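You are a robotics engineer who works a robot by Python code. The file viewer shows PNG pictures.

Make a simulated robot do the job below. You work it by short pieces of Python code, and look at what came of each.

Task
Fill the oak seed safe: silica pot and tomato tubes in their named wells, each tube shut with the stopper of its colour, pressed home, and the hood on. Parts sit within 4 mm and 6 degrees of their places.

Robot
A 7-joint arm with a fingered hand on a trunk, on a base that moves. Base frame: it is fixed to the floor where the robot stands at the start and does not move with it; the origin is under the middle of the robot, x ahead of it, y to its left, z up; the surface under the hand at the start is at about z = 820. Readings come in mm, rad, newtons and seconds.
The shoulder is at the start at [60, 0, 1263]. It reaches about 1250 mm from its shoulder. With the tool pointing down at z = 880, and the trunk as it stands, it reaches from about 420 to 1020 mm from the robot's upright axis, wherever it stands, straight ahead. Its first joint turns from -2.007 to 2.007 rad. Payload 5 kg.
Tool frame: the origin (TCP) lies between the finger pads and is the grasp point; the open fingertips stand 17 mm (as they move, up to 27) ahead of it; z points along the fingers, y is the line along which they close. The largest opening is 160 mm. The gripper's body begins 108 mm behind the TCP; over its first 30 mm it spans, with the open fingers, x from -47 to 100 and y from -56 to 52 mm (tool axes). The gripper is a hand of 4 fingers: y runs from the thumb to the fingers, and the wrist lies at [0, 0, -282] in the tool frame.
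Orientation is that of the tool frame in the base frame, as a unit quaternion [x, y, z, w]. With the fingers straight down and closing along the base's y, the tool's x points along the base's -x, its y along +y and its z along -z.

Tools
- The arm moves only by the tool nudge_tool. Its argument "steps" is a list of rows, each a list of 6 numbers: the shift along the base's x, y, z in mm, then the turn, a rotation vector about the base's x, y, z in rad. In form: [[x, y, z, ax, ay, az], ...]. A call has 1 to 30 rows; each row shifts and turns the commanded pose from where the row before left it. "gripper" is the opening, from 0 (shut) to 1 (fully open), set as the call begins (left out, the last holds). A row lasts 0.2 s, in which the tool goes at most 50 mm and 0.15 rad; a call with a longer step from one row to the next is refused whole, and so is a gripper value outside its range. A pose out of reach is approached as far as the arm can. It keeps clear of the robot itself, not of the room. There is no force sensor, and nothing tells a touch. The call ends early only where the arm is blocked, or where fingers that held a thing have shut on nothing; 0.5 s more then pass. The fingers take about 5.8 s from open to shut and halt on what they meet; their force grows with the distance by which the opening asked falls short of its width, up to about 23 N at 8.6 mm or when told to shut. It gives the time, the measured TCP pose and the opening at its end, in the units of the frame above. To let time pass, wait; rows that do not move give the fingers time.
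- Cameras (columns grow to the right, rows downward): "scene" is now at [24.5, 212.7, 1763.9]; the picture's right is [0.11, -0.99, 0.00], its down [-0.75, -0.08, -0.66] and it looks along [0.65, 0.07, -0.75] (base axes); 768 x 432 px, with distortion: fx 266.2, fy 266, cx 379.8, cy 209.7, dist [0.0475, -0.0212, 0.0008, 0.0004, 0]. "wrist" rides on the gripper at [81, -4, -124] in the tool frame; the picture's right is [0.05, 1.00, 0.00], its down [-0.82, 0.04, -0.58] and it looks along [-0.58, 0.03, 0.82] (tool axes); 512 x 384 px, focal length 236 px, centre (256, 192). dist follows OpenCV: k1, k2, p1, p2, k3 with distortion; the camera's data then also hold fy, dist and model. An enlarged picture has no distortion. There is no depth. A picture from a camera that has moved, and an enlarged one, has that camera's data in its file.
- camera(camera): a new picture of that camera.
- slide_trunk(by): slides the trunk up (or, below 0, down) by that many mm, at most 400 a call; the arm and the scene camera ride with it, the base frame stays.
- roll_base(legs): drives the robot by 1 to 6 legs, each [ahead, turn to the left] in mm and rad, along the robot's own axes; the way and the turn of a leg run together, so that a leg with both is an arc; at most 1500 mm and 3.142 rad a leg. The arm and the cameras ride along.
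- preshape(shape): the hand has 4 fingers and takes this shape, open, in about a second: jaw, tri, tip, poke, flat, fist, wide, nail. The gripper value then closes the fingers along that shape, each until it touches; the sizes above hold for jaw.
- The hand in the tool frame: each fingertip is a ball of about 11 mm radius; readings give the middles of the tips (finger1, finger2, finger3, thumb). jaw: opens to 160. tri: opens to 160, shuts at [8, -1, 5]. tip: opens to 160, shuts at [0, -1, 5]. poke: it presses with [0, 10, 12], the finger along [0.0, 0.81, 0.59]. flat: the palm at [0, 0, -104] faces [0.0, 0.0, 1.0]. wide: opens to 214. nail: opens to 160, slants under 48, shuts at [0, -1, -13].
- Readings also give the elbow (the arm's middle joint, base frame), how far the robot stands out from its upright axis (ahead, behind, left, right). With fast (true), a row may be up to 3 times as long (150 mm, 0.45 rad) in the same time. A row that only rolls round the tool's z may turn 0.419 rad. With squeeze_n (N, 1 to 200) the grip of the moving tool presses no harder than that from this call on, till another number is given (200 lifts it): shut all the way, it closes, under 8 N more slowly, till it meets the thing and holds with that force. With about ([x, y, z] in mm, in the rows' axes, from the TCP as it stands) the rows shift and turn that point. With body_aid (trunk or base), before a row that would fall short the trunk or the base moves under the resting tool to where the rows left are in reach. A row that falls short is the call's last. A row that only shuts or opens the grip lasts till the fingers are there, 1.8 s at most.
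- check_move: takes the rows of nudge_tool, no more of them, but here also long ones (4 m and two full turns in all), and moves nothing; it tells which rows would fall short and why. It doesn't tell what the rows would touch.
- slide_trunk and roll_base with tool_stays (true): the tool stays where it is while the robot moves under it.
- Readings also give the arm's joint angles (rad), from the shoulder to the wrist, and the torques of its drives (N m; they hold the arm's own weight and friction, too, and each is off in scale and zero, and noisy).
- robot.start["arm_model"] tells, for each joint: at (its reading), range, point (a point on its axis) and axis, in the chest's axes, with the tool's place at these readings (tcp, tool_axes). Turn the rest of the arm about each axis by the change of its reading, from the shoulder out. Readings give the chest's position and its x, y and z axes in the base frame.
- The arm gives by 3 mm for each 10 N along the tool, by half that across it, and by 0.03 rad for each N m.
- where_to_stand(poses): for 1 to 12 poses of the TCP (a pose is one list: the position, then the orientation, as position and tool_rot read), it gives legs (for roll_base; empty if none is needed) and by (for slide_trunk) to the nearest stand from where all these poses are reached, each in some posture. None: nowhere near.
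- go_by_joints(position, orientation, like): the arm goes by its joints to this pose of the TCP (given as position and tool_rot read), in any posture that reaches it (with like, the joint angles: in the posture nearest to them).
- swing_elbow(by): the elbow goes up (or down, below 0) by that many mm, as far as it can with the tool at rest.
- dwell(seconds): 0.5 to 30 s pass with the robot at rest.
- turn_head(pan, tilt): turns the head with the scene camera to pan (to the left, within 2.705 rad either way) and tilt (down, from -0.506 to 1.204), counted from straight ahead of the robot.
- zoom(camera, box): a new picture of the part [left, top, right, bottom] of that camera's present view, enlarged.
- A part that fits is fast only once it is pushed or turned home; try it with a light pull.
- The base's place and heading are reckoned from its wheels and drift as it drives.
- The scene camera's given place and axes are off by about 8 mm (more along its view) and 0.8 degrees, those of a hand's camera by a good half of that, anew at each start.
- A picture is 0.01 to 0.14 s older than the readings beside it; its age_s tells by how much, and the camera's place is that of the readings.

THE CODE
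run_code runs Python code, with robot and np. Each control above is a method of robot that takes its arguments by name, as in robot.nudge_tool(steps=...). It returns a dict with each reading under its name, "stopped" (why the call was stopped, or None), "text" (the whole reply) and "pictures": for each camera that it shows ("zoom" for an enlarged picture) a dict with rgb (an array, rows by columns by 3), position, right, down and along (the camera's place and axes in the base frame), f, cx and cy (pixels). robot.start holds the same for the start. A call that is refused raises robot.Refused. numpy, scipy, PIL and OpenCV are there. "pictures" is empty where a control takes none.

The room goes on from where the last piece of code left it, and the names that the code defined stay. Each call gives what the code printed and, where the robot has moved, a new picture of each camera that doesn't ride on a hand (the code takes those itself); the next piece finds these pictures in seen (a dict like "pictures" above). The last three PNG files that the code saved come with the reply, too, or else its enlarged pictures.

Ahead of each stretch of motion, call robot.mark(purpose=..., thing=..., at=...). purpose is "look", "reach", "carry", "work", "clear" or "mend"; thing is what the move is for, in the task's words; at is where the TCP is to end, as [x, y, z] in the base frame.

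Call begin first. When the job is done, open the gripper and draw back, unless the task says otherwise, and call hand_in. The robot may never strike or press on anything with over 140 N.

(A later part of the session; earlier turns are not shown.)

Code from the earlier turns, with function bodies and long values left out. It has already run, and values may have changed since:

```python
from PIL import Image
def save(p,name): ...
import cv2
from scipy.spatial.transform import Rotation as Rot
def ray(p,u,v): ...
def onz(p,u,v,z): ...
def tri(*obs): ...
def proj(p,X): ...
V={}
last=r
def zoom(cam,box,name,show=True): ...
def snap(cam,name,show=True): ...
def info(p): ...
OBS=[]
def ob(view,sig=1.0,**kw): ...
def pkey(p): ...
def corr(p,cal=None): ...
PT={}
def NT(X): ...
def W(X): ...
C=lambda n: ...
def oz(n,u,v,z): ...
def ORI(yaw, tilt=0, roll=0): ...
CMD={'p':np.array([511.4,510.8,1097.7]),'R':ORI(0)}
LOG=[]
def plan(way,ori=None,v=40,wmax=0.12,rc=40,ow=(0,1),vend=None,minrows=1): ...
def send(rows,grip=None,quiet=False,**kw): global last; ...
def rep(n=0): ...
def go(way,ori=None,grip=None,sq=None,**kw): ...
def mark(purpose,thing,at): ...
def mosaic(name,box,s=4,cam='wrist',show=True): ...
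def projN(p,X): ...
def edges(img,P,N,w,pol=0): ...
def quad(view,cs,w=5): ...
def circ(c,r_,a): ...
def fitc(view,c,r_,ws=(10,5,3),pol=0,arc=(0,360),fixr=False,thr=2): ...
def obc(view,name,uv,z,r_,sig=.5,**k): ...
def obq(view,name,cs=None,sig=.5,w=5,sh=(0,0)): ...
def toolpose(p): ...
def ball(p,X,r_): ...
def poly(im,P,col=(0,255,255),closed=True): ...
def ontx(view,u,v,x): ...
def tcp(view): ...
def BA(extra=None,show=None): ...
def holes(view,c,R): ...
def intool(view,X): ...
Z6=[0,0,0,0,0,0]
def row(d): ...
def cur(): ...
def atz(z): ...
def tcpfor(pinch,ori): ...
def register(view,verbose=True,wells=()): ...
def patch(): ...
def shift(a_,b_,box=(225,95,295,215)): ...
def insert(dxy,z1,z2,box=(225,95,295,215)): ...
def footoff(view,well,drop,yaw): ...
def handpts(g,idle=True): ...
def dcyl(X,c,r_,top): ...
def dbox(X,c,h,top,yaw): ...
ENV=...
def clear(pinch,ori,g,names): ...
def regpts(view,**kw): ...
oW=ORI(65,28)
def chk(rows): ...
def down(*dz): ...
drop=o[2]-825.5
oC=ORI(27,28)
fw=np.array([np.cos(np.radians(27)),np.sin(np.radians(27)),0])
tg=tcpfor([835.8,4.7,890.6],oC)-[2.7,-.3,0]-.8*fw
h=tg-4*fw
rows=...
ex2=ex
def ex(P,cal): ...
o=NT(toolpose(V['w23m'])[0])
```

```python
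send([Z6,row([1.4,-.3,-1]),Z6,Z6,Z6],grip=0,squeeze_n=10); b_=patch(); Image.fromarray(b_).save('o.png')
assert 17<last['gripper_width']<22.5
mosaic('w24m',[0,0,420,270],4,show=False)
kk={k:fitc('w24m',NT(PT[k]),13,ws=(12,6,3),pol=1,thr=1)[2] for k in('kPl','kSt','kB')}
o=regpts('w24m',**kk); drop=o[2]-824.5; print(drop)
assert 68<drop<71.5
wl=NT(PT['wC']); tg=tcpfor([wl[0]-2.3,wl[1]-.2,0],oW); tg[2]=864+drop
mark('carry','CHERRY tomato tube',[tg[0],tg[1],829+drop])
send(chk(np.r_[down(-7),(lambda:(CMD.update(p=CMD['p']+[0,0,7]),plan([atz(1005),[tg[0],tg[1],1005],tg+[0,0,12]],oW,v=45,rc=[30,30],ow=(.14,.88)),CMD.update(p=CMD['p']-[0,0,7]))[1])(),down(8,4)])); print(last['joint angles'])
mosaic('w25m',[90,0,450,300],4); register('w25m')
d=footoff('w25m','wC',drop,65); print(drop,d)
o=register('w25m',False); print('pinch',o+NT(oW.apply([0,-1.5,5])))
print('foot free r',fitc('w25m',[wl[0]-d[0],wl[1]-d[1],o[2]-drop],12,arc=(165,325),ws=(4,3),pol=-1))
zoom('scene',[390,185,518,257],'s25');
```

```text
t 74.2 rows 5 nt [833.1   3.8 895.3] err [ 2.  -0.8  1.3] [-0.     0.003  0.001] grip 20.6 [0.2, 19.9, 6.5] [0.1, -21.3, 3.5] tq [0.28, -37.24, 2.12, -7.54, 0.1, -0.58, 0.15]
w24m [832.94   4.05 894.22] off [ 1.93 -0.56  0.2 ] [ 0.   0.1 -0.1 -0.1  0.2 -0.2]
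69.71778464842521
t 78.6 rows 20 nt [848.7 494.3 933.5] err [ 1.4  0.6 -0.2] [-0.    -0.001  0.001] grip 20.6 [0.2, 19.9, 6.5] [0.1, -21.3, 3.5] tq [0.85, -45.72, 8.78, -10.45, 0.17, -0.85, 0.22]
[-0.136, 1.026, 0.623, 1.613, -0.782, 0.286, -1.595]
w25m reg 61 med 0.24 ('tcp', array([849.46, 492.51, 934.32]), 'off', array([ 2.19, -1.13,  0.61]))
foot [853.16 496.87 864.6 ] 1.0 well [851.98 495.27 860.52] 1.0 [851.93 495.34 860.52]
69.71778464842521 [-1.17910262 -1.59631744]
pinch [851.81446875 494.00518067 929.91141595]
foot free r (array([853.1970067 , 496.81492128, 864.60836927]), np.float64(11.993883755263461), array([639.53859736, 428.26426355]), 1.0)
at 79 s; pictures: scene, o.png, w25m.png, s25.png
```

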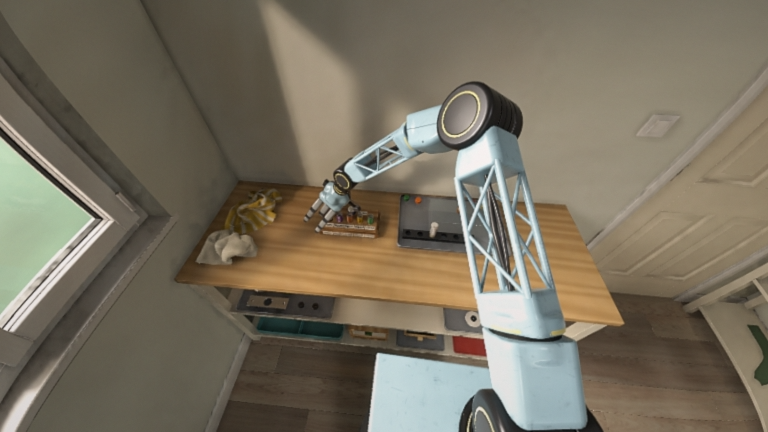

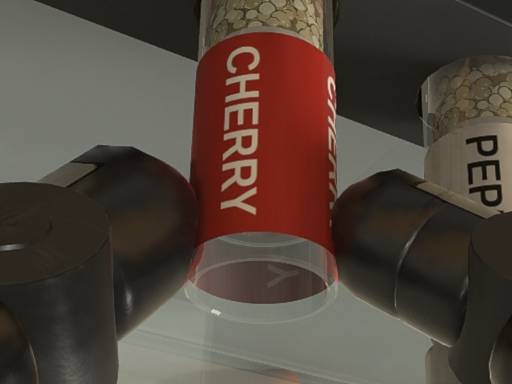

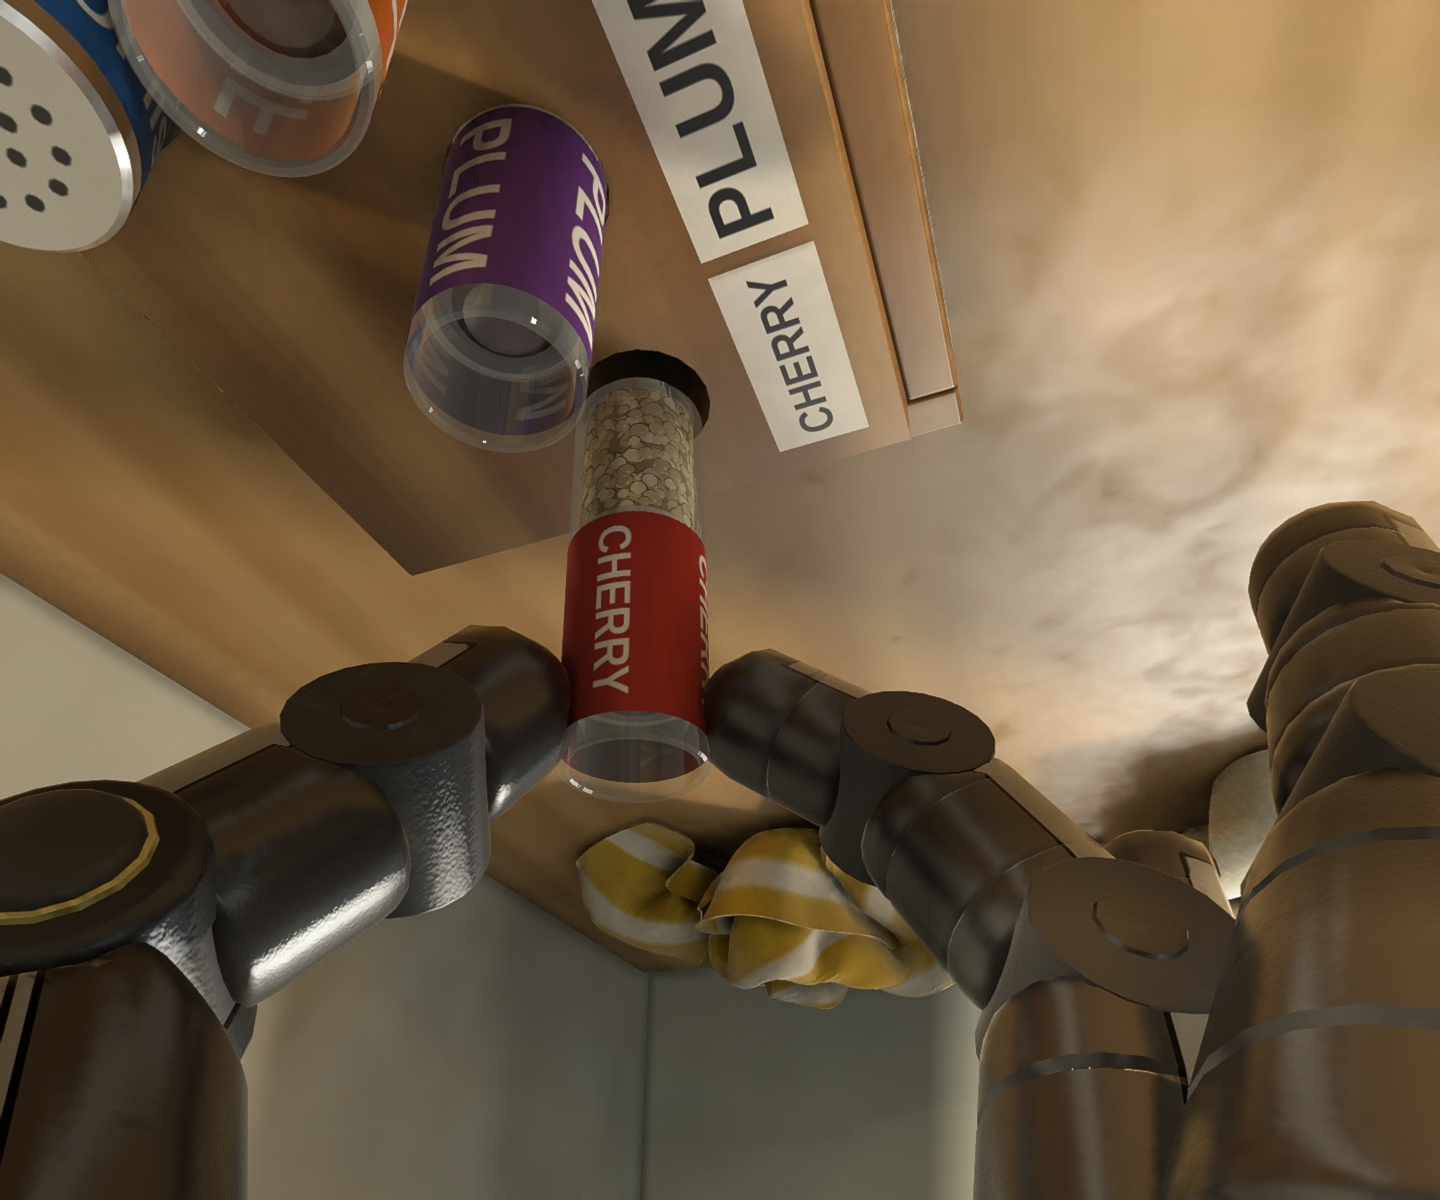

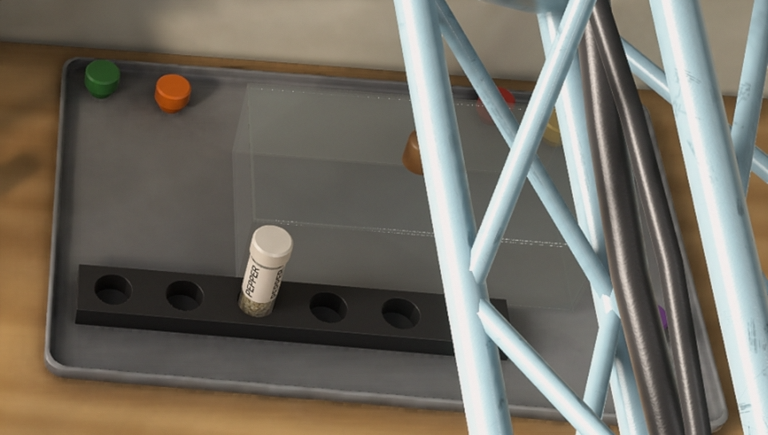

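```python
insert([-1.1,-1.2],854.5+drop,828.8+drop,box=(205,60,305,220))
mosaic('w26m',[90,0,450,300],4,show=False);register('w26m');
ST={k:NT(PT[k]) for k in('sG','sO','sP','sR','sY')}
for k,c in ST.items(): ENV[k]=lambda X,c=c:dcyl(X,c,14,846)
ENV['hood']=lambda X:dbox(X,[927.3,-52.2],[64.7,118.7],900.5,.021)
print('tray rim',[oz('s25',*uv,832).tolist() for uv in[(66,62),(300,72),(640,100),(722,425),(50,370)]])
print('wall line',[oz('w16m',*uv,821).tolist() for uv in[(0,610),(240,664)]],[oz('w3m',*uv,821).tolist() for uv in[(0,478),(1374,1273)]],oz('w25m',0,575,821),oz('w25m',645,972,821))
print('tray back',[oz('w16m',*uv,832).tolist() for uv in[(265,672),(450,718)]],[oz('w3m',*uv,832).tolist() for uv in[(0,430),(790,893)]])
a_=cv2.resize(V['w23m']['rgb'][660:800,150:330],None,fx=4,fy=4,interpolation=cv2.INTER_CUBIC);b_=cv2.resize(V['w16m']['rgb'][610:750,410:590],None,fx=4,fy=4,interpolation=cv2.INTER_CUBIC)
Image.fromarray(np.hstack([a_,b_])[::-1,::-1]).save('st.png')
```

```text
t 79.8 rows 4 nt [848.2 492.5 923.7] err [ 2.1  0.1 -0.5] [-0.    -0.001  0.001] grip 20.6 [0.2, 19.9, 6.5] [0.1, -21.3, 3.5] tq [0.57, -45.45, 8.96, -10.83, 0.07, -0.88, 0.18]
shift (0, 0, 0.99)
t 81.0 rows 4 nt [848.3 492.7 899.3] err [2.1 0.3 0.8] [-0.    -0.001  0.001] grip 20.6 [0.2, 19.9, 6.5] [0.1, -21.3, 3.5] tq [-0.38, -46.08, 8.38, -10.42, 0.07, -0.86, 0.2]
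shift (0, 0, 0.95)
w26m reg 85 med 0.24 ('tcp', array([848.41, 491.29, 899.82]), 'off', array([ 2.23, -1.15,  1.3 ]))
tray rim [[1061.1, 200.7, 832.0], [1072.9, 14.3, 832.0], [1074.8, -251.5, 832.0], [777.6, -255.5, 832.0], [767.6, 193.3, 832.0]]
wall line [[1098.4, -327.8, 821.0], [1097.5, -264.2, 821.0]] [[1096.0, -15.2, 821.0], [1085.2, 539.3, 821.0]] [1085.5  519.1  821. ] [1074.7 1020.8  821. ]
tray back [[1075.3, -250.4, 832.0], [1078.3, -196.1, 832.0]] [[1072.8, -11.5, 832.0], [1066.1, 197.1, 832.0]]
at 81 s; pictures: scene, o.png, st.png
```

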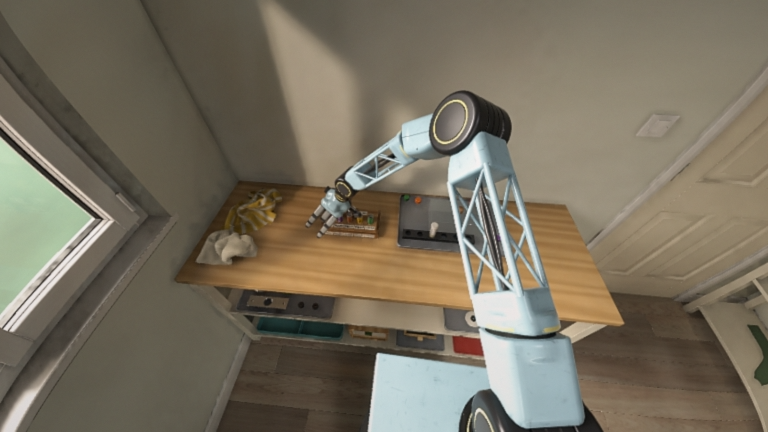

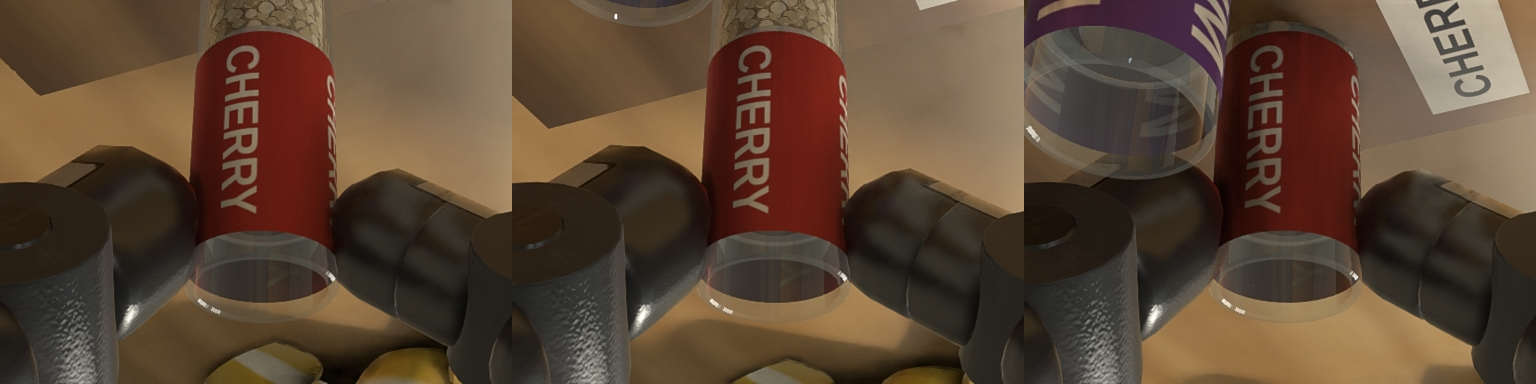

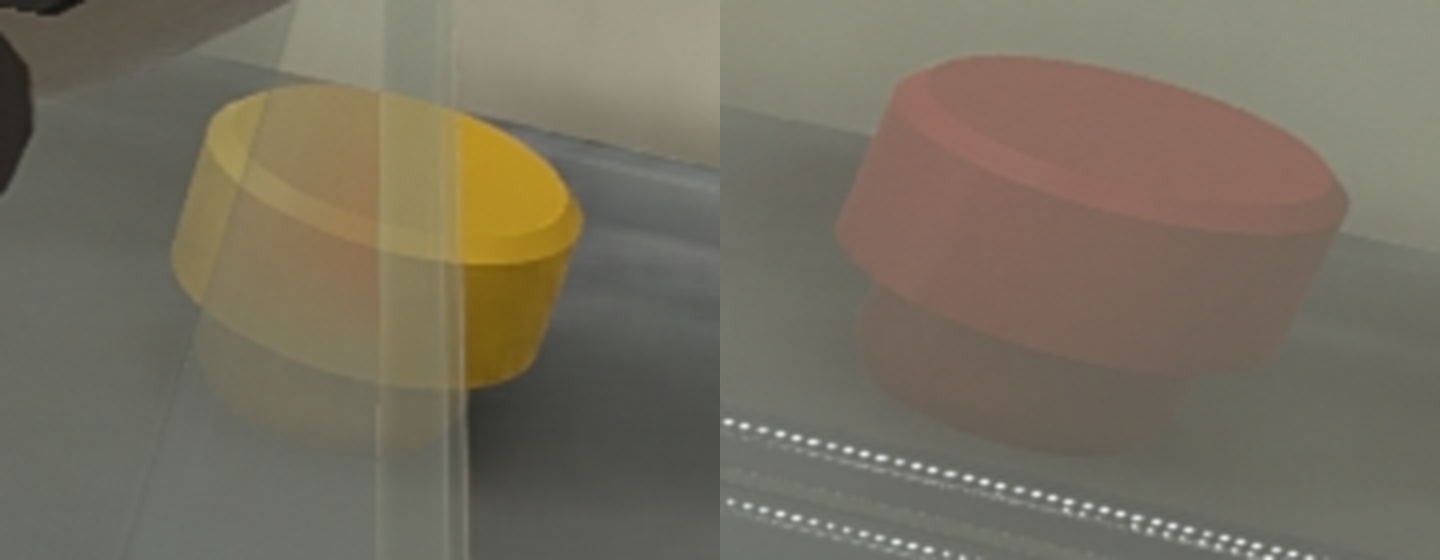

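```python
def toolcam(view):
    p=C(view); st=V[view]['state']; Rt=Rot.from_quat(st['tool_rot']).as_matrix(); q=dict(p)
    q.update(position=Rt.T@(p['position']-st['position']),right=Rt.T@p['right'],down=Rt.T@p['down'],along=Rt.T@p['along']); return q
def onty(view,u,v,y): o,d=ray(toolcam(view),u,v); return (o+d*(y-o[1])/d[1]).round()
for y in(-10,0,10): print(y,onty('s18',284,26,y),onty('s18',262,58,y),onty('s14',384,15,y),onty('s14',387,55,y),onty('s16',612,91,y),onty('s16',566,106,y))
hp0=handpts
def handpts(g,idle=True):
    P,l=hp0(g,idle); E=np.linspace([-52,0,-150,14],[-52,0,-180,14],5); return np.r_[P,E],np.r_[l,[20]*5]
ENV['wall']=lambda X:1094-.02*X[:,1]-X[:,0]
def drim(X):
    Y=Rot.from_rotvec([0,0,-.021]).apply(X-[922,-28,0]); e=np.minimum(np.abs(np.abs(Y[:,0])-148),np.abs(np.abs(Y[:,1])-224)); return np.hypot(e,np.maximum(X[:,2]-830,0))-4
ENV['rim']=drim
for k,c in ST.items():
    names=['wall','hood','knob','pep','rack']+[s for s in ST if s!=k]; out=[]
    for y in range(-60,200,4):
        for tl in range(-32,33,4):
            cl=clear([c[0],c[1],840.5],ORI(y,tl),38,names); out.append((min(cl.values()),y,tl,min(cl,key=cl.get)))
    out.sort(reverse=True); print(k,c.round(),out[:3],[o for o in out if o[1]<70][:3],[o for o in out if abs(o[2])<=12][:2])
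```

```text
-10 [ -65.  -10. -151.] [ -67.  -10. -107.] [ -74.  -10. -144.] [ -74.  -10. -110.] [ -63.  -10. -154.] [ -67.  -10. -107.]
0 [ -63.    0. -166.] [ -65.    0. -123.] [ -66.    0. -156.] [ -66.    0. -122.] [ -61.    0. -168.] [ -65.    0. -122.]
10 [ -60.   10. -181.] [ -62.   10. -139.] [ -58.   10. -167.] [ -58.   10. -134.] [ -59.   10. -183.] [ -63.   10. -137.]
sG [1040.  172.  846.] [(11.2, 40, 20, 'sO'), (10.0, 36, 16, 'sO'), (9.9, 40, 24, 'sO')] [(11.2, 40, 20, 'sO'), (10.0, 36, 16, 'sO'), (9.9, 40, 24, 'sO')] [(8.9, 36, 12, 'wall'), (8.8, 32, 12, 'sO')]
sO [1032.  117.  846.] [(17.8, 40, 16, 'sG'), (15.8, 36, 12, 'sG'), (15.7, 36, 16, 'sG')] [(17.8, 40, 16, 'sG'), (15.8, 36, 12, 'sG'), (15.7, 36, 16, 'sG')] [(15.8, 36, 12, 'sG'), (14.8, 40, 12, 'wall')]
sP [ 854. -215.  846.] [(40.6, 72, 32, 'hood'), (40.6, 72, 28, 'hood'), (40.5, 72, 24, 'hood')] [(39.7, 68, -4, 'hood'), (39.6, 68, 4, 'hood'), (39.6, 68, 0, 'hood')] [(40.3, 72, 12, 'hood'), (40.3, 72, 8, 'hood')]
sR [1050. -134.  846.] [(-4.3, 4, 8, 'sY'), (-4.4, 8, 8, 'hood'), (-4.5, 188, -24, 'sY')] [(-4.3, 4, 8, 'sY'), (-4.4, 8, 8, 'hood'), (-4.9, 4, 12, 'sY')] [(-4.3, 4, 8, 'sY'), (-4.4, 8, 8, 'hood')]
sY [1033. -180.  846.] [(1.1, 124, -8, 'sR'), (0.5, 124, -12, 'sR'), (-0.5, 124, -4, 'wall')] [(-5.8, 0, 0, 'sR'), (-6.7, 0, 4, 'hood'), (-7.2, -4, 8, 'sR')] [(1.1, 124, -8, 'sR'), (0.5, 124, -12, 'sR')]
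at 81 s; pictures: none, as the robot has not moved
```

```python
from functools import lru_cache
@lru_cache(None)
def handpts(g,idle=True):
    P,l=hp0(g,idle); E=np.r_[np.linspace([-60,-10,-127,6],[-60,-10,-162,6],4),np.linspace([-60,10,-127,6],[-60,10,-162,6],4)]; return np.r_[P,E],np.r_[l,[20]*8]
def who(pinch,ori,g,names):
    H,lab=handpts(g); X=NT(ori.apply(H[:,:3]))+tcpfor(pinch,ori)
    return {n:(round(float((ENV[n](X)-H[:,3]).min()),1),H[(ENV[n](X)-H[:,3]).argmin(),:3].round().astype(int).tolist()) for n in names}
for k,oth,yr in(('sY',['sR'],range(100,170,2)),('sR',[],list(range(-16,24,2))+list(range(150,200,2))),('sR',['sY'],range(-6,30,2)),('sY',[],range(-20,170,4))):
    c=ST[k]; names=['wall','hood']+oth
    for rl in(-10,-5,0,5,10):
        out=[]
        for y in yr:
            for tl in range(-32,21,2):
                out.append((min(clear([c[0],c[1],841],ORI(y,tl,rl),34,names).values()),y,tl))
        b=max(out); print(k,oth,'roll',rl,b,who([c[0],c[1],841],ORI(b[1],b[2],rl),34,names+['rim']))
```

```text
sY ['sR'] roll -10 (6.2, 120, -2) {'wall': (6.8, [0, -61, -55]), 'hood': (9.6, [-30, 66, -75]), 'sR': (6.2, [0, -31, 1]), 'rim': (4.2, [30, 124, -14])}
sY ['sR'] roll -5 (4.1, 122, -6) {'wall': (4.8, [0, -61, -55]), 'hood': (6.9, [-30, 66, -75]), 'sR': (4.1, [0, -32, -2]), 'rim': (5.5, [0, -30, 4])}
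sY ['sR'] roll 0 (2.2, 122, -10) {'wall': (2.2, [0, -61, -55]), 'hood': (2.3, [-30, 71, -70]), 'sR': (2.4, [0, -33, -5]), 'rim': (3.9, [0, -30, 4])}
sY ['sR'] roll 5 (-0.3, 124, -12) {'wall': (0.4, [84, -4, -128]), 'hood': (3.5, [-30, 76, -65]), 'sR': (-0.3, [0, -35, -8]), 'rim': (3.1, [0, -30, 4])}
sY ['sR'] roll 10 (-3.3, 124, -18) {'wall': (-2.5, [84, -4, -128]), 'hood': (-1.3, [-30, 80, -61]), 'sR': (-3.3, [0, -37, -13]), 'rim': (2.2, [0, -31, 1])}
sR [] roll -10 (9.6, 180, -28) {'wall': (13.5, [84, -4, -128]), 'hood': (9.6, [0, -54, -67]), 'rim': (-13.9, [-30, 116, -23])}
sR [] roll -5 (8.2, 178, -26) {'wall': (8.2, [84, -4, -128]), 'hood': (8.3, [-30, 48, -94]), 'rim': (-6.6, [-30, 122, -16])}
sR [] roll 0 (7.5, 180, -26) {'wall': (7.5, [84, -4, -128]), 'hood': (8.6, [-30, 48, -94]), 'rim': (2.6, [-30, 124, -14])}
sR [] roll 5 (7.1, 180, -26) {'wall': (7.2, [84, -4, -128]), 'hood': (7.1, [0, -48, -80]), 'rim': (7.6, [0, -30, 4])}
sR [] roll 10 (6.0, 178, -26) {'wall': (6.0, [84, -4, -128]), 'hood': (6.1, [-30, 57, -84]), 'rim': (5.8, [0, -30, 4])}
sR ['sY'] roll -10 (-0.7, 4, 8) {'wall': (0.5, [-60, -10, -127]), 'hood': (-0.7, [30, 66, -75]), 'sY': (-0.4, [0, -31, 1]), 'rim': (-3.1, [-30, 124, -14])}
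sR ['sY'] roll -5 (-1.7, 4, 8) {'wall': (-0.1, [-60, -10, -127]), 'hood': (0.2, [30, 76, -65]), 'sY': (-1.7, [0, -32, -2]), 'rim': (8.0, [-30, 124, -14])}
sR ['sY'] roll 0 (-2.4, 6, 8) {'wall': (-0.9, [-60, -10, -127]), 'hood': (-1.6, [30, 80, -61]), 'sY': (-2.4, [0, -33, -5]), 'rim': (6.9, [0, -30, 4])}
sR ['sY'] roll 5 (-3.3, 8, 8) {'wall': (-2.5, [-60, -10, -127]), 'hood': (-3.3, [30, 88, -53]), 'sY': (-3.0, [0, -35, -8]), 'rim': (4.9, [0, -30, 4])}
sR ['sY'] roll 10 (-4.5, 8, 8) {'wall': (-3.9, [-60, -10, -127]), 'hood': (-2.3, [30, 95, -44]), 'sY': (-4.5, [0, -36, -10]), 'rim': (4.0, [0, -30, 4])}
sY [] roll -10 (22.2, 152, -20) {'wall': (25.4, [84, -4, -128]), 'hood': (22.2, [0, -51, -73]), 'rim': (0.3, [-30, 113, -25])}
sY [] roll -5 (19.4, 152, -22) {'wall': (23.7, [84, -4, -128]), 'hood': (19.4, [-30, 43, -99]), 'rim': (5.8, [-30, 116, -23])}
sY [] roll 0 (17.1, 152, -22) {'wall': (17.1, [84, -4, -128]), 'hood': (18.2, [-30, 48, -94]), 'rim': (13.0, [-30, 120, -18])}
sY [] roll 5 (15.5, 156, -24) {'wall': (15.5, [84, -4, -128]), 'hood': (15.9, [0, -48, -80]), 'rim': (13.9, [0, -30, 4])}
sY [] roll 10 (13.0, 156, -26) {'wall': (14.7, [84, -4, -128]), 'hood': (13.0, [0, -45, -86]), 'rim': (13.4, [0, -30, 4])}
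at 81 s; pictures: none, as the robot has not moved
```

```python
def rect(view,n0,n1,t0,t1,z,s=8):
    tt,nn=np.meshgrid(np.arange(t1,t0,-1/s),np.arange(n1,n0,-1/s)); X=W(np.c_[nn.ravel(),tt.ravel(),np.full(nn.size,z)]); P=projN(C(view),X).astype(np.float32)
    return cv2.remap(V[view]['rgb'],P[:,0].reshape(nn.shape),P[:,1].reshape(nn.shape),cv2.INTER_CUBIC)
def grid(im,n0,n1,t0,t1,s=8,step=10):
    im=im.copy()
    for t_ in range(int(np.ceil(t0/step))*step,int(t1)+1,step): x=int((t1-t_)*s); cv2.line(im,(x,0),(x,14),(0,255,255),1); cv2.putText(im,str(t_),(x-14,28),0,.4,(0,255,255),1); im[::12,min(x,im.shape[1]-1)]=(0,255,255)
    for n_ in range(int(np.ceil(n0/step))*step,int(n1)+1,step): y=int((n1-n_)*s); cv2.putText(im,str(n_),(0,y+4),0,.4,(0,255,255),1); im[min(y,im.shape[0]-1),::12]=(0,255,255)
    return im
b=(755,815,165,225)
r1=np.hstack([grid(rect(v_,*b,830),*b) for v_ in('w2m','w9m','w10m','s25')])
b=(1020,1090,155,215)
r2=np.hstack([grid(rect(v_,*b,830),*b) for v_ in('w2m','w3m','w4m','s25')])
Image.fromarray(np.clip(np.vstack([r1,r2])*1.5,0,255).astype(np.uint8)).save('o.png')
for v_ in('w2m','w9m','w10m','w3m','w4m'): print(v_,NT(C(v_)['position']).round())
```

```text
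w2m [ 711.  300. 1133.]
w9m [ 775.   98. 1047.]
w10m [ 774.  100. 1015.]
w3m [ 873.  113. 1047.]
w4m [ 878.  120. 1000.]
at 81 s; pictures: o.png
```

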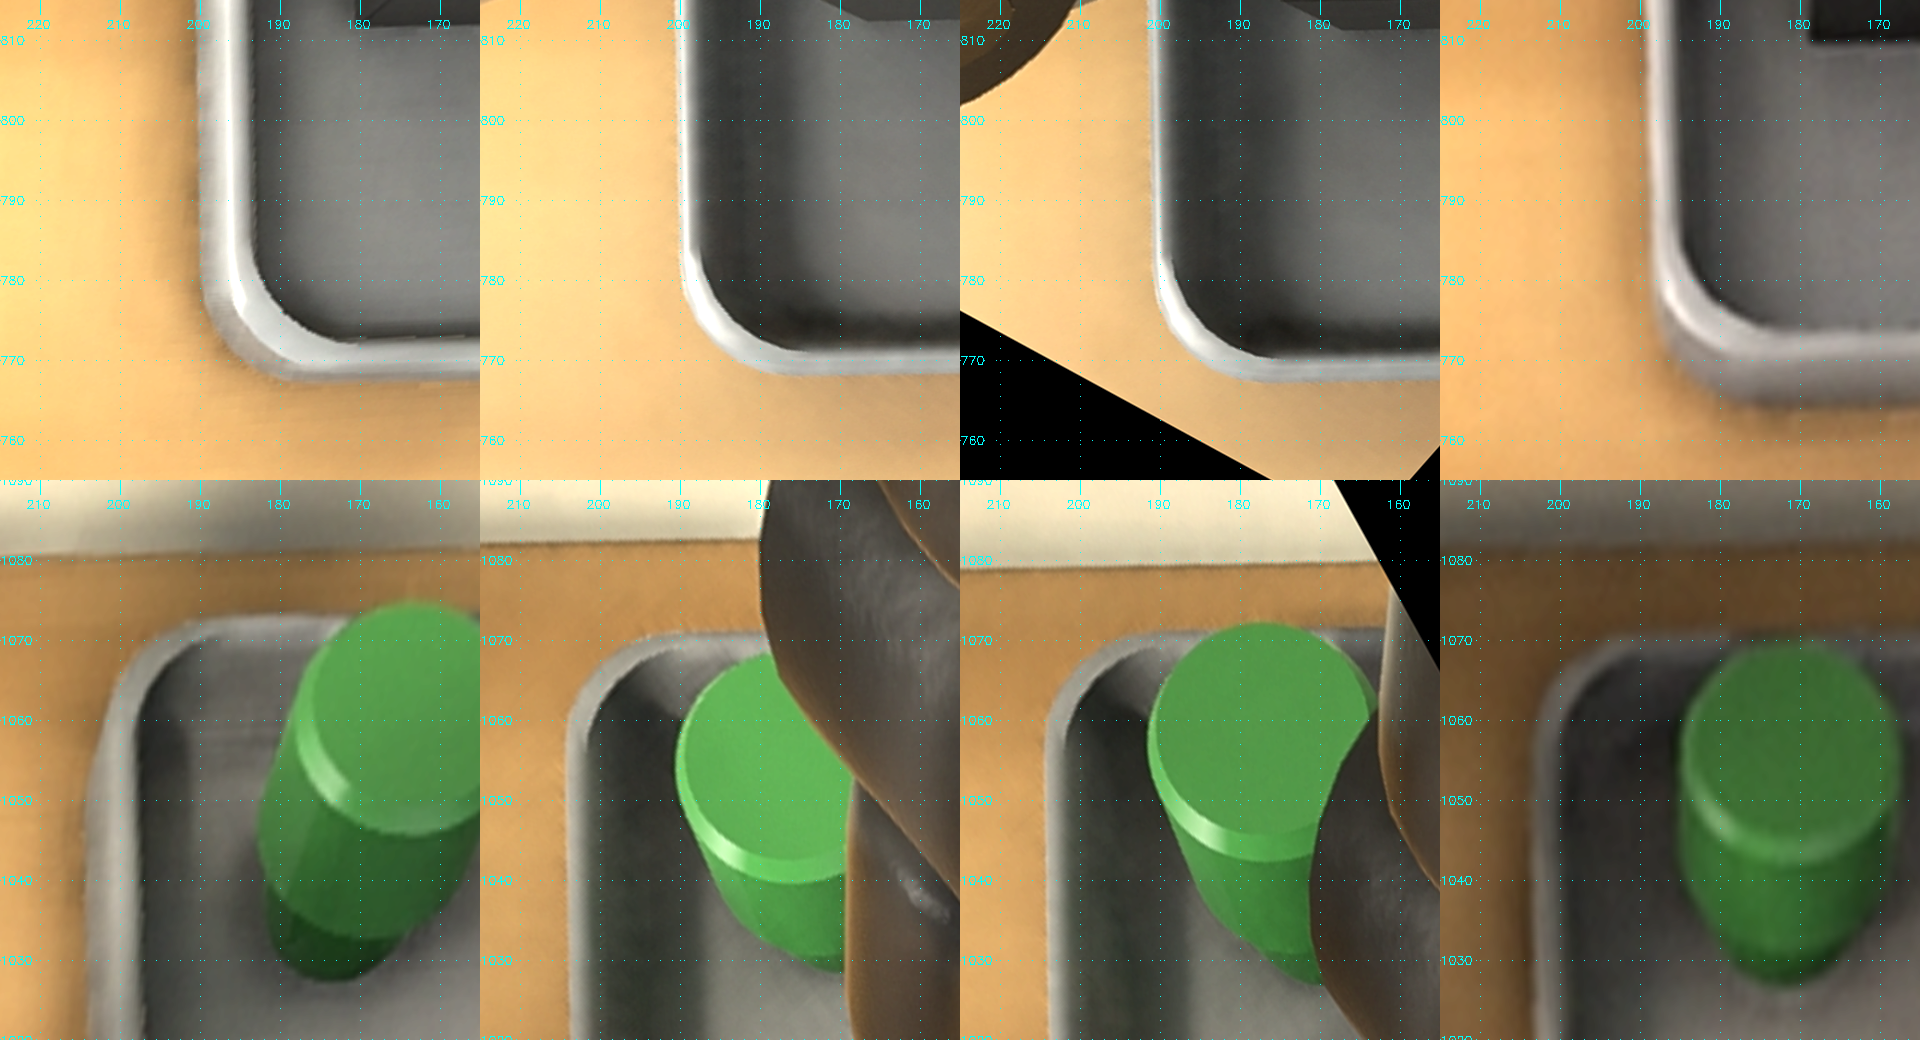

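```python
def drim(X):
    eb=np.abs(X[:,0]-(1064+.021*(185-X[:,1]))); el=np.abs(X[:,1]-(201.1+.018*(X[:,0]-1040))); er=np.abs(X[:,1]-(-250+.018*(X[:,0]-1040))); ef=np.abs(X[:,0]-(769+.021*(185-X[:,1])))
    e=np.maximum(np.min([eb,el,er,ef],0)-1.3,0); return np.hypot(e,np.maximum(X[:,2]-836,0))
ENV['rim']=drim
for k in('rC','rPe','rPl'): ENV.pop(k,None)
def sweep(rows,g,skip=()):
    H,_=handpts(g); p=CMD['p'].copy();R=CMD['R'];m={}
    for i,q_ in enumerate(rows):
        for j in range(3):
            p=p+q_[:3]/3;R=Rot.from_rotvec(q_[3:]/3)*R;X=NT(R.apply(H[:,:3])+p)
            for n in ENV:
                if n in skip: continue
                d_=float((ENV[n](X)-H[:,3]).min())
                if n not in m or d_<m[n][0]: m[n]=(round(d_,1),i)
    print({n:v for n,v in m.items() if v[0]<25}); return min(v[0] for v in m.values())
oO=ORI(36,16); print(who([1031.7,116.6,840.7],oO,38,['wall','hood','sG','rim']))
mark('clear','CHERRY tomato tube',atz(945))
send([row([.8,.5,.8]),Z6,Z6],grip=38)
tg=tcpfor([1031.7-1.5,116.6,868],oO)
mark('reach','orange stopper',tg-[0,0,27])
rows=plan([atz(950),[tg[0]-25,tg[1]+20,935],tg],oO,v=45,rc=[28,45],ow=(.1,.9)); assert sweep(rows,38,['wC'])>4
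send(chk(rows)); print(last['joint angles'],last['stands out'])
mosaic('w27m',[0,0,512,300],4); tcp('w27m'); zoom('scene',[310,172,438,244],'s27');
```

```text
{'wall': (22.1, [0, -62, -55]), 'hood': (22.9, [84, -4, -128]), 'sG': (15.7, [0, 29, 6]), 'rim': (3.7, [30, 124, -14])}
t 82.1 rows 3 nt [849.2 494.7 899.8] err [2.2 1.8 0.5] [-0.    -0.001  0.001] grip 36.3 [0.8, 29.4, 6.3] [0.0, -30.7, 4.5] tq [-0.31, -45.82, 8.9, -10.33, 0.19, -0.86, 0.04]
{'wall': (23.6, 13), 'wPl': (10.2, 0), 'sG': (23.8, 13), 'sO': (15.0, 13), 'rim': (24.6, 13)}
t 86.1 rows 14 nt [1028.5  117.4  873.2] err [0.3 0.4 0.4] [-0.002 -0.002  0.006] grip 38.3 [-0.3, 30.0, 5.3] [-0.2, -31.9, 4.3] tq [0.39, -47.96, 8.17, -11.75, 0.33, -0.25, 0.13]
[0.229, 1.152, 0.555, 1.367, -0.675, 0.548, -1.686] [961.0, 310.0, 350.0, 350.0]
w27m tcp [1029.6  117.7  873.8] err [1.4 0.7 1. ] [-0.0016 -0.0016  0.0082]
at 86 s; pictures: scene, s27.png
```

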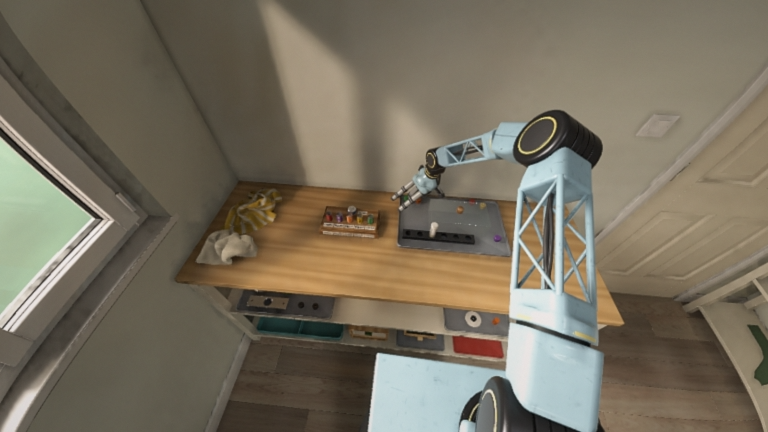

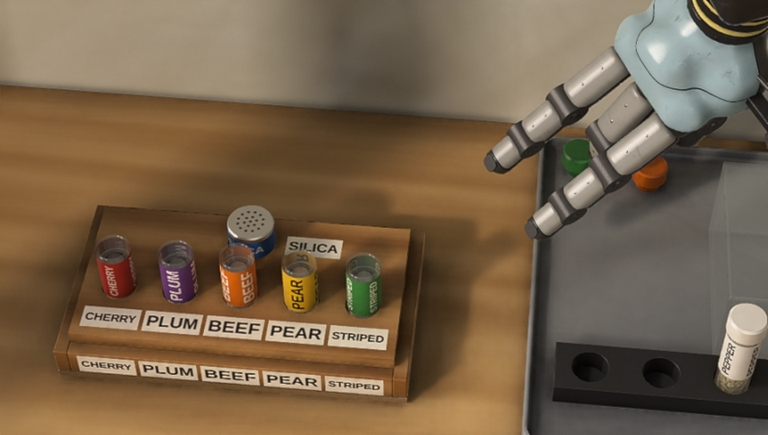

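View /workdir/runs/start0/w27m.png

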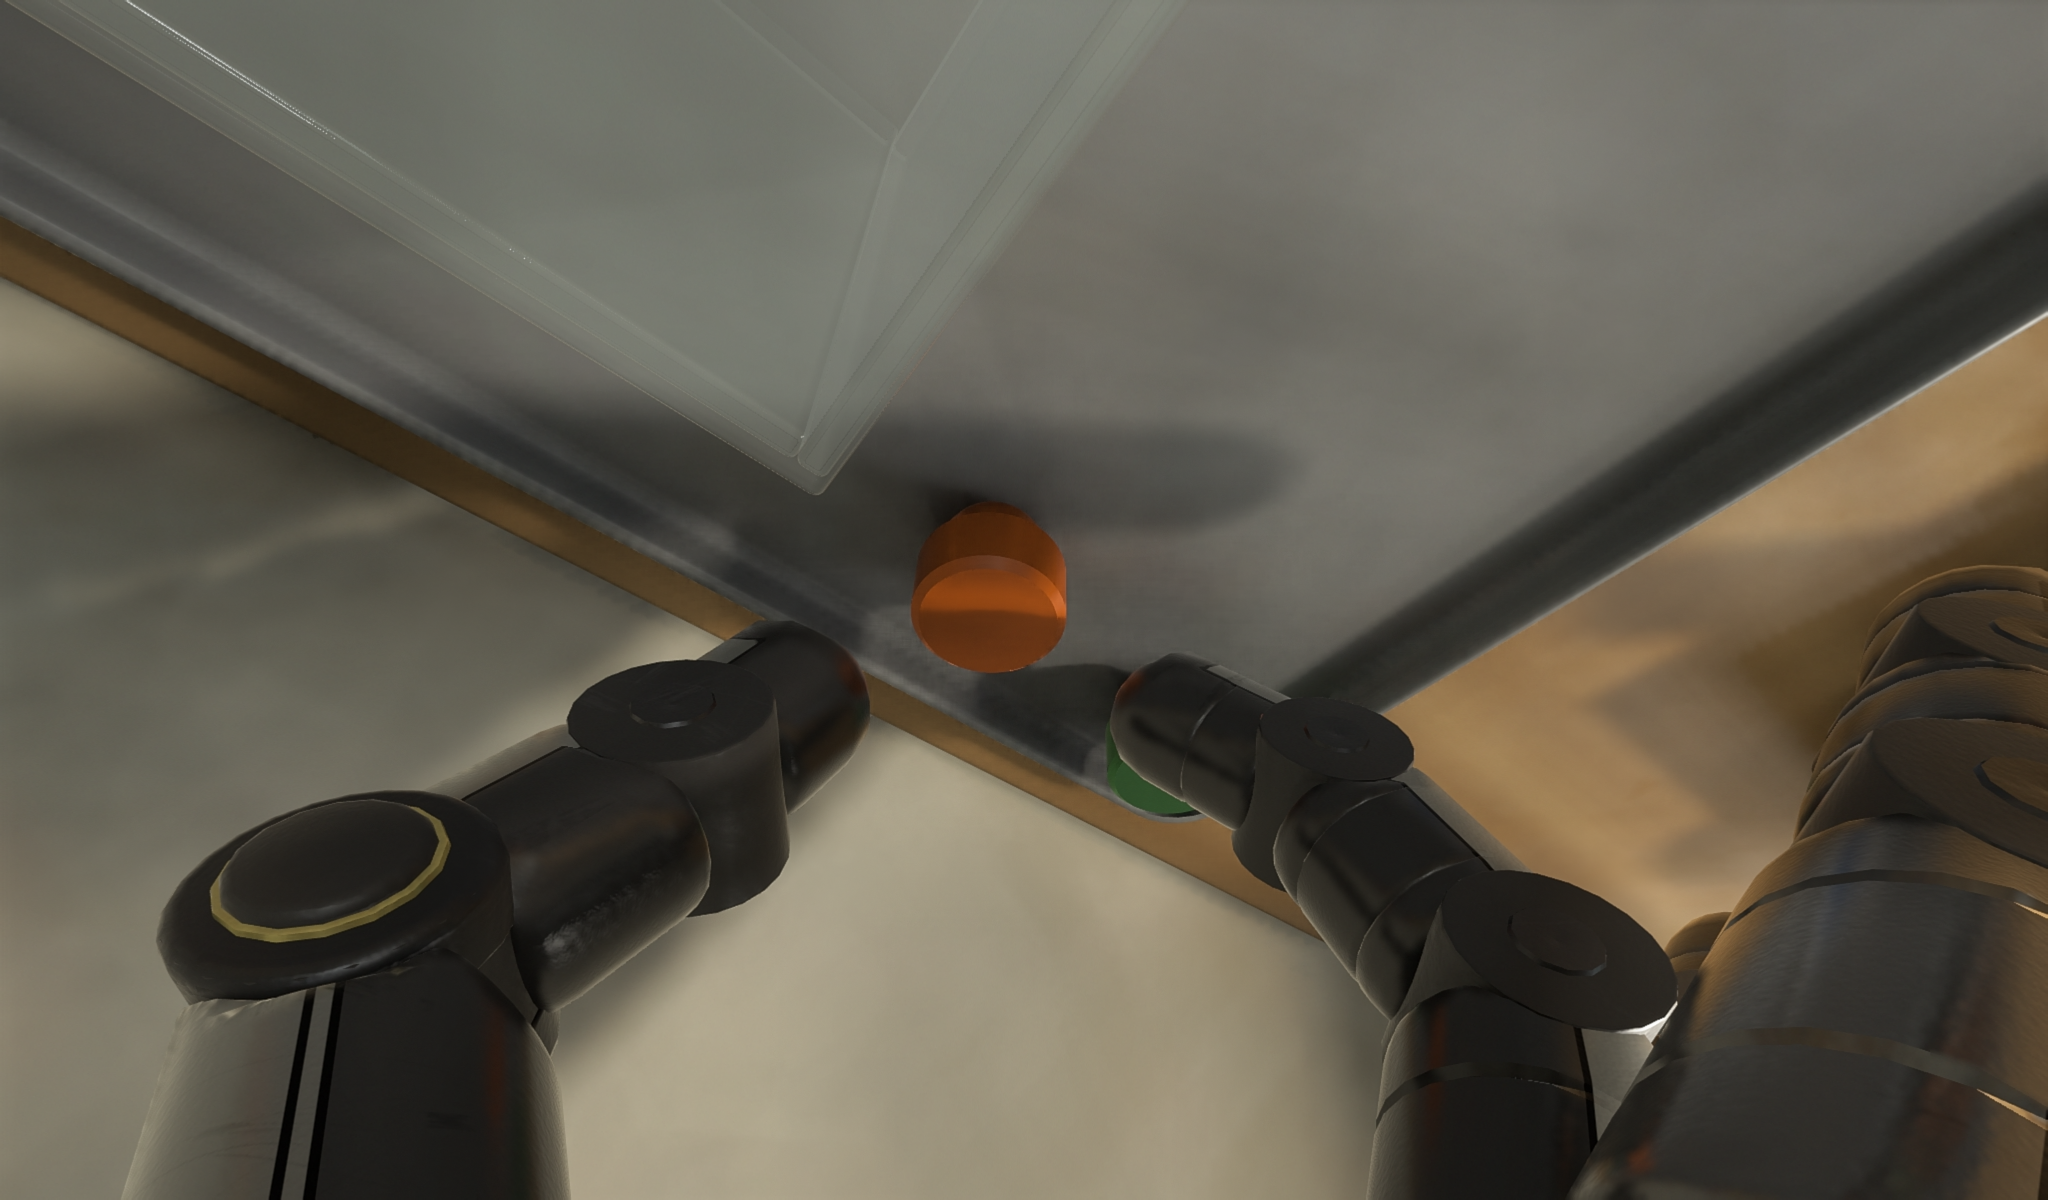

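```python
ob('w27m',3,hBL=(818,498),hBLb=(906,156))
obc('w27m','sO',(989,622),845.7,12.3,sig=1.5,ws=(4,2),thr=1)
BA(ex,show=['wB','sG','sO','sP','sY','sR','rkFLb','hBL','hBLb'])
o=NT(toolpose(V['w27m'])[0]); print(o,o-cur()); c=NT(PT['sO'])
print('top',fitc('w27m',c,12.3,ws=(3,2),thr=1))
for z in (833,834.5,836): print('cap low',fitc('w27m',[c[0],c[1],z],13.7,arc=(140,292),ws=(5,3)))
for z in (824.3,825.5): print('plug',fitc('w27m',[c[0],c[1],z],9.5,arc=(190,242),ws=(5,3),fixr=True))
p=C('w27m');S_=5;im=cv2.resize(p['rgb'][480:690,890:1090],None,fx=S_,fy=S_,interpolation=cv2.INTER_CUBIC); im=np.clip(im*1.5,0,255).astype(np.uint8); im2=im.copy(); aa=np.linspace(0,6.283,80)
for z,r_ in((c[2],12.4),(c[2]-1.4,13.8),(c[2]-12,13.8),(824.3,9.5)): poly(im2,(projN(p,circ([c[0],c[1],z],r_,aa))-[890,480]+.5)*S_-.5)
Image.fromarray(np.hstack([im,im2])).save('o.png')
```

```text
w27m sO [1033.55  118.41  845.7 ] 12.21 [987.9 623.4] 1.0
wrist [ 4.1399  0.2574  2.3918 -0.0004  0.005  -0.0094 -0.0001] [0.6108 0.908  1.2639 0.0015 0.0013 0.0015 0.0018] tool [-1.38  4.21  1.8 ]
scene [-1.5487 -4.3236  8.9241  0.0009  0.0026 -0.011   0.0008]
hBL nt [989.4  67.8 900.6] [0.9 0.8 1.3]
hBLb nt [989.2  67.5 824.4] [0.9 0.8 1.4]
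rkFLb nt [813.4 178.7 824.5] [0.8 0.7 1.3]
sG nt [1040.5  172.5  846.1] [0.9 0.8 1.4]
sO nt [1032.1  116.7  846.1] [0.9 0.8 1.4]
sP nt [ 853.8 -215.2  846.1] [1.4 0.9 1.4]
sR nt [1050.1 -133.9  846.1] [1.5 1.  1.4]
sY nt [1032.9 -179.7  846.1] [1.6 1.  1.4]
wB nt [853.8 407.3 860.8] [0.7 0.6 1.3]
rms 0.51 [('s16', 'rkFRb', [-2.5, 0.7]), ('s16', 'sP', [0.0, -2.5]), ('s1tray', 'rkFRb', [-2.7, 0.8]), ('w9m', 'tSt', [0.1, 2.9])]
[1029.08183547  116.64679839  873.02772705] [ 0.87848987 -0.35664924  0.22141857]
top (array([1032.19719602,  116.71780598,  846.07597479]), np.float64(12.117831356778282), array([987.94650823, 623.34630571]), 1.0)
cap low (array([1032.07961441,  116.55680827,  833.        ]), np.float64(13.555231035699373), array([990.83191218, 573.63000769]), 0.9333333333333333)
cap low (array([1031.07097246,  115.83740148,  834.5       ]), np.float64(13.411717285467226), array([990.80497007, 573.65284615]), 1.0)
cap low (array([1030.2811522 ,  115.31736516,  836.        ]), np.float64(13.385204442974516), array([990.89618035, 574.97890227]), 1.0)
plug (array([1032.17612337,  116.48172974,  824.3       ]), 9.5, array([992.16570913, 543.70433789]), 1.0)
plug (array([1031.48725442,  115.97677295,  825.5       ]), 9.5, array([992.06143322, 544.05251438]), 1.0)
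at 86 s; pictures: o.png
```

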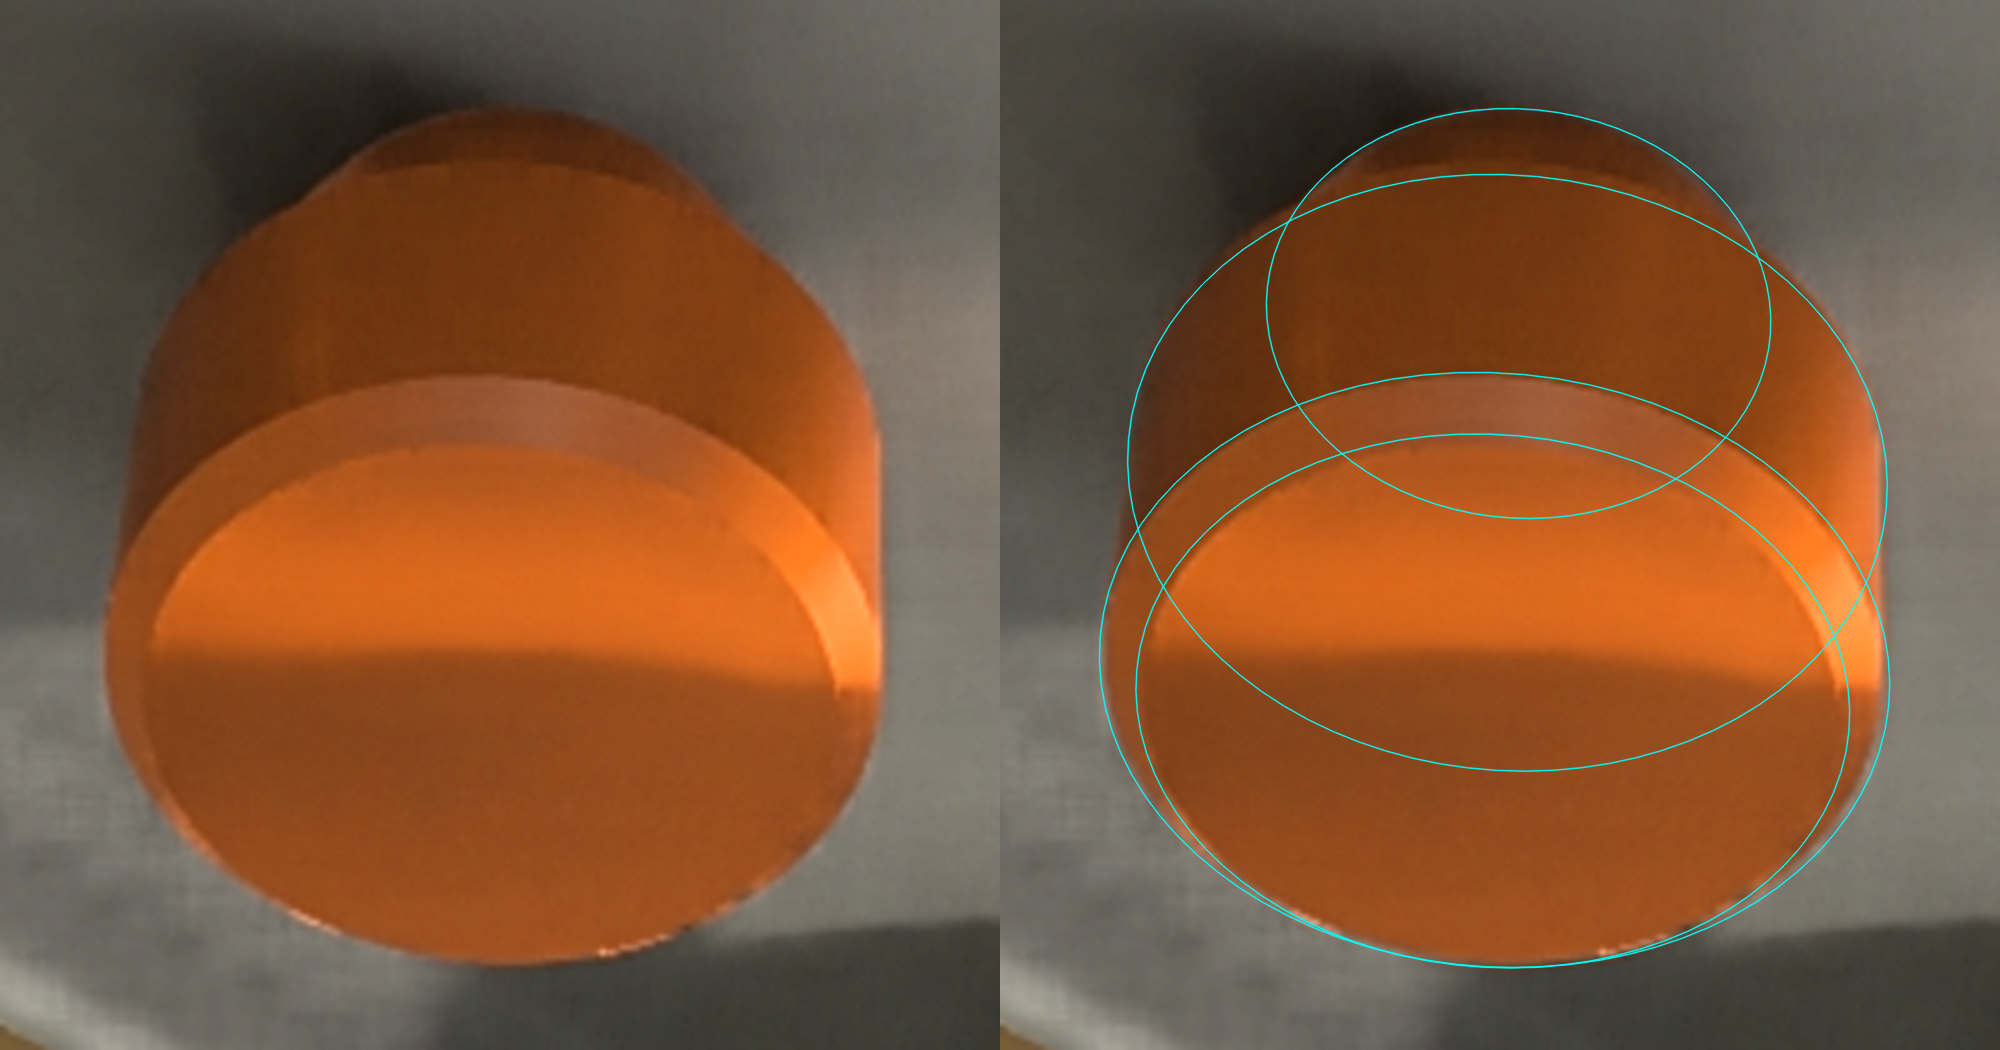

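```python
for l in LOG[::2]: print(l['clock'],l['gripper_width'],l['fingertips'][0],l['fingertips'][2])
for y,tl in((36,16),(40,14),(36,12),(44,14),(30,12)): print(y,tl,who([1032.1,116.7,840],ORI(y,tl),38,['wall','hood','sG','rim']))
```

```text
5.6 54.4 [30.0, 123.9, -14.8] [-30.0, 123.8, -14.1]
8.8 54.4 [30.0, 123.9, -14.8] [-30.0, 123.8, -14.1]
12.7 30.9 [29.4, 95.1, 5.3] [-29.6, 94.6, 4.7]
15.2 30.9 [29.4, 95.1, 5.3] [-29.6, 94.6, 4.7]
19.5 42.6 [30.2, 125.2, -14.7] [-30.4, 124.6, -14.8]
22.6 19.0 [30.0, 108.7, -3.6] [-30.2, 108.6, -3.6]
26.4 19.0 [30.4, 95.0, 4.5] [-29.9, 94.8, 4.9]
28.7 39.6 [30.0, 113.1, -6.6] [-29.5, 113.7, -6.6]
32.7 39.2 [30.1, 123.6, -12.7] [-29.9, 121.8, -12.1]
36.9 21.5 [29.6, 104.9, 0.4] [-30.3, 95.6, 3.9]
39.2 20.5 [29.6, 104.9, 0.4] [-30.3, 95.0, 5.7]
44.5 32.8 [30.8, 121.8, -12.8] [-29.6, 125.4, -15.2]
47.2 19.1 [29.8, 109.7, -1.7] [-30.6, 110.1, -3.8]
52.7 19.0 [29.8, 95.7, 3.3] [-29.6, 98.3, 4.4]
55.0 33.8 [29.8, 106.0, -1.6] [-29.6, 107.7, -1.5]
60.9 20.9 [30.1, 110.6, -4.0] [-29.9, 107.0, -0.7]
66.1 20.5 [29.5, 94.1, 4.1] [-29.8, 100.5, 2.1]
68.3 29.4 [30.1, 95.4, 3.9] [-30.1, 101.0, 3.3]
74.2 20.6 [29.7, 99.1, 2.6] [-30.1, 98.7, 3.3]
79.8 20.6 [29.7, 99.1, 2.6] [-29.9, 94.6, 4.0]
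82.1 36.3 [30.0, 109.7, -2.2] [-29.6, 107.6, -1.7]
36 16 {'wall': (21.7, [0, -62, -55]), 'hood': (22.2, [84, -4, -128]), 'sG': (15.4, [0, 29, 6]), 'rim': (3.0, [30, 124, -14])}
40 14 {'wall': (16.1, [0, -62, -55]), 'hood': (26.2, [84, -4, -128]), 'sG': (17.5, [0, 29, 6]), 'rim': (1.8, [0, -32, 4])}
36 12 {'wall': (18.4, [0, -62, -55]), 'hood': (30.1, [84, -4, -128]), 'sG': (15.4, [0, 31, 4]), 'rim': (3.4, [0, -32, 4])}
44 14 {'wall': (12.2, [0, -62, -55]), 'hood': (26.2, [84, -4, -128]), 'sG': (19.6, [0, 29, 6]), 'rim': (0.3, [0, -32, 4])}
30 12 {'wall': (21.6, [-25, -28, -128]), 'hood': (30.1, [84, -4, -128]), 'sG': (11.9, [0, 35, -1]), 'rim': (5.9, [0, -32, 4])}
at 86 s; pictures: none, as the robot has not moved
```

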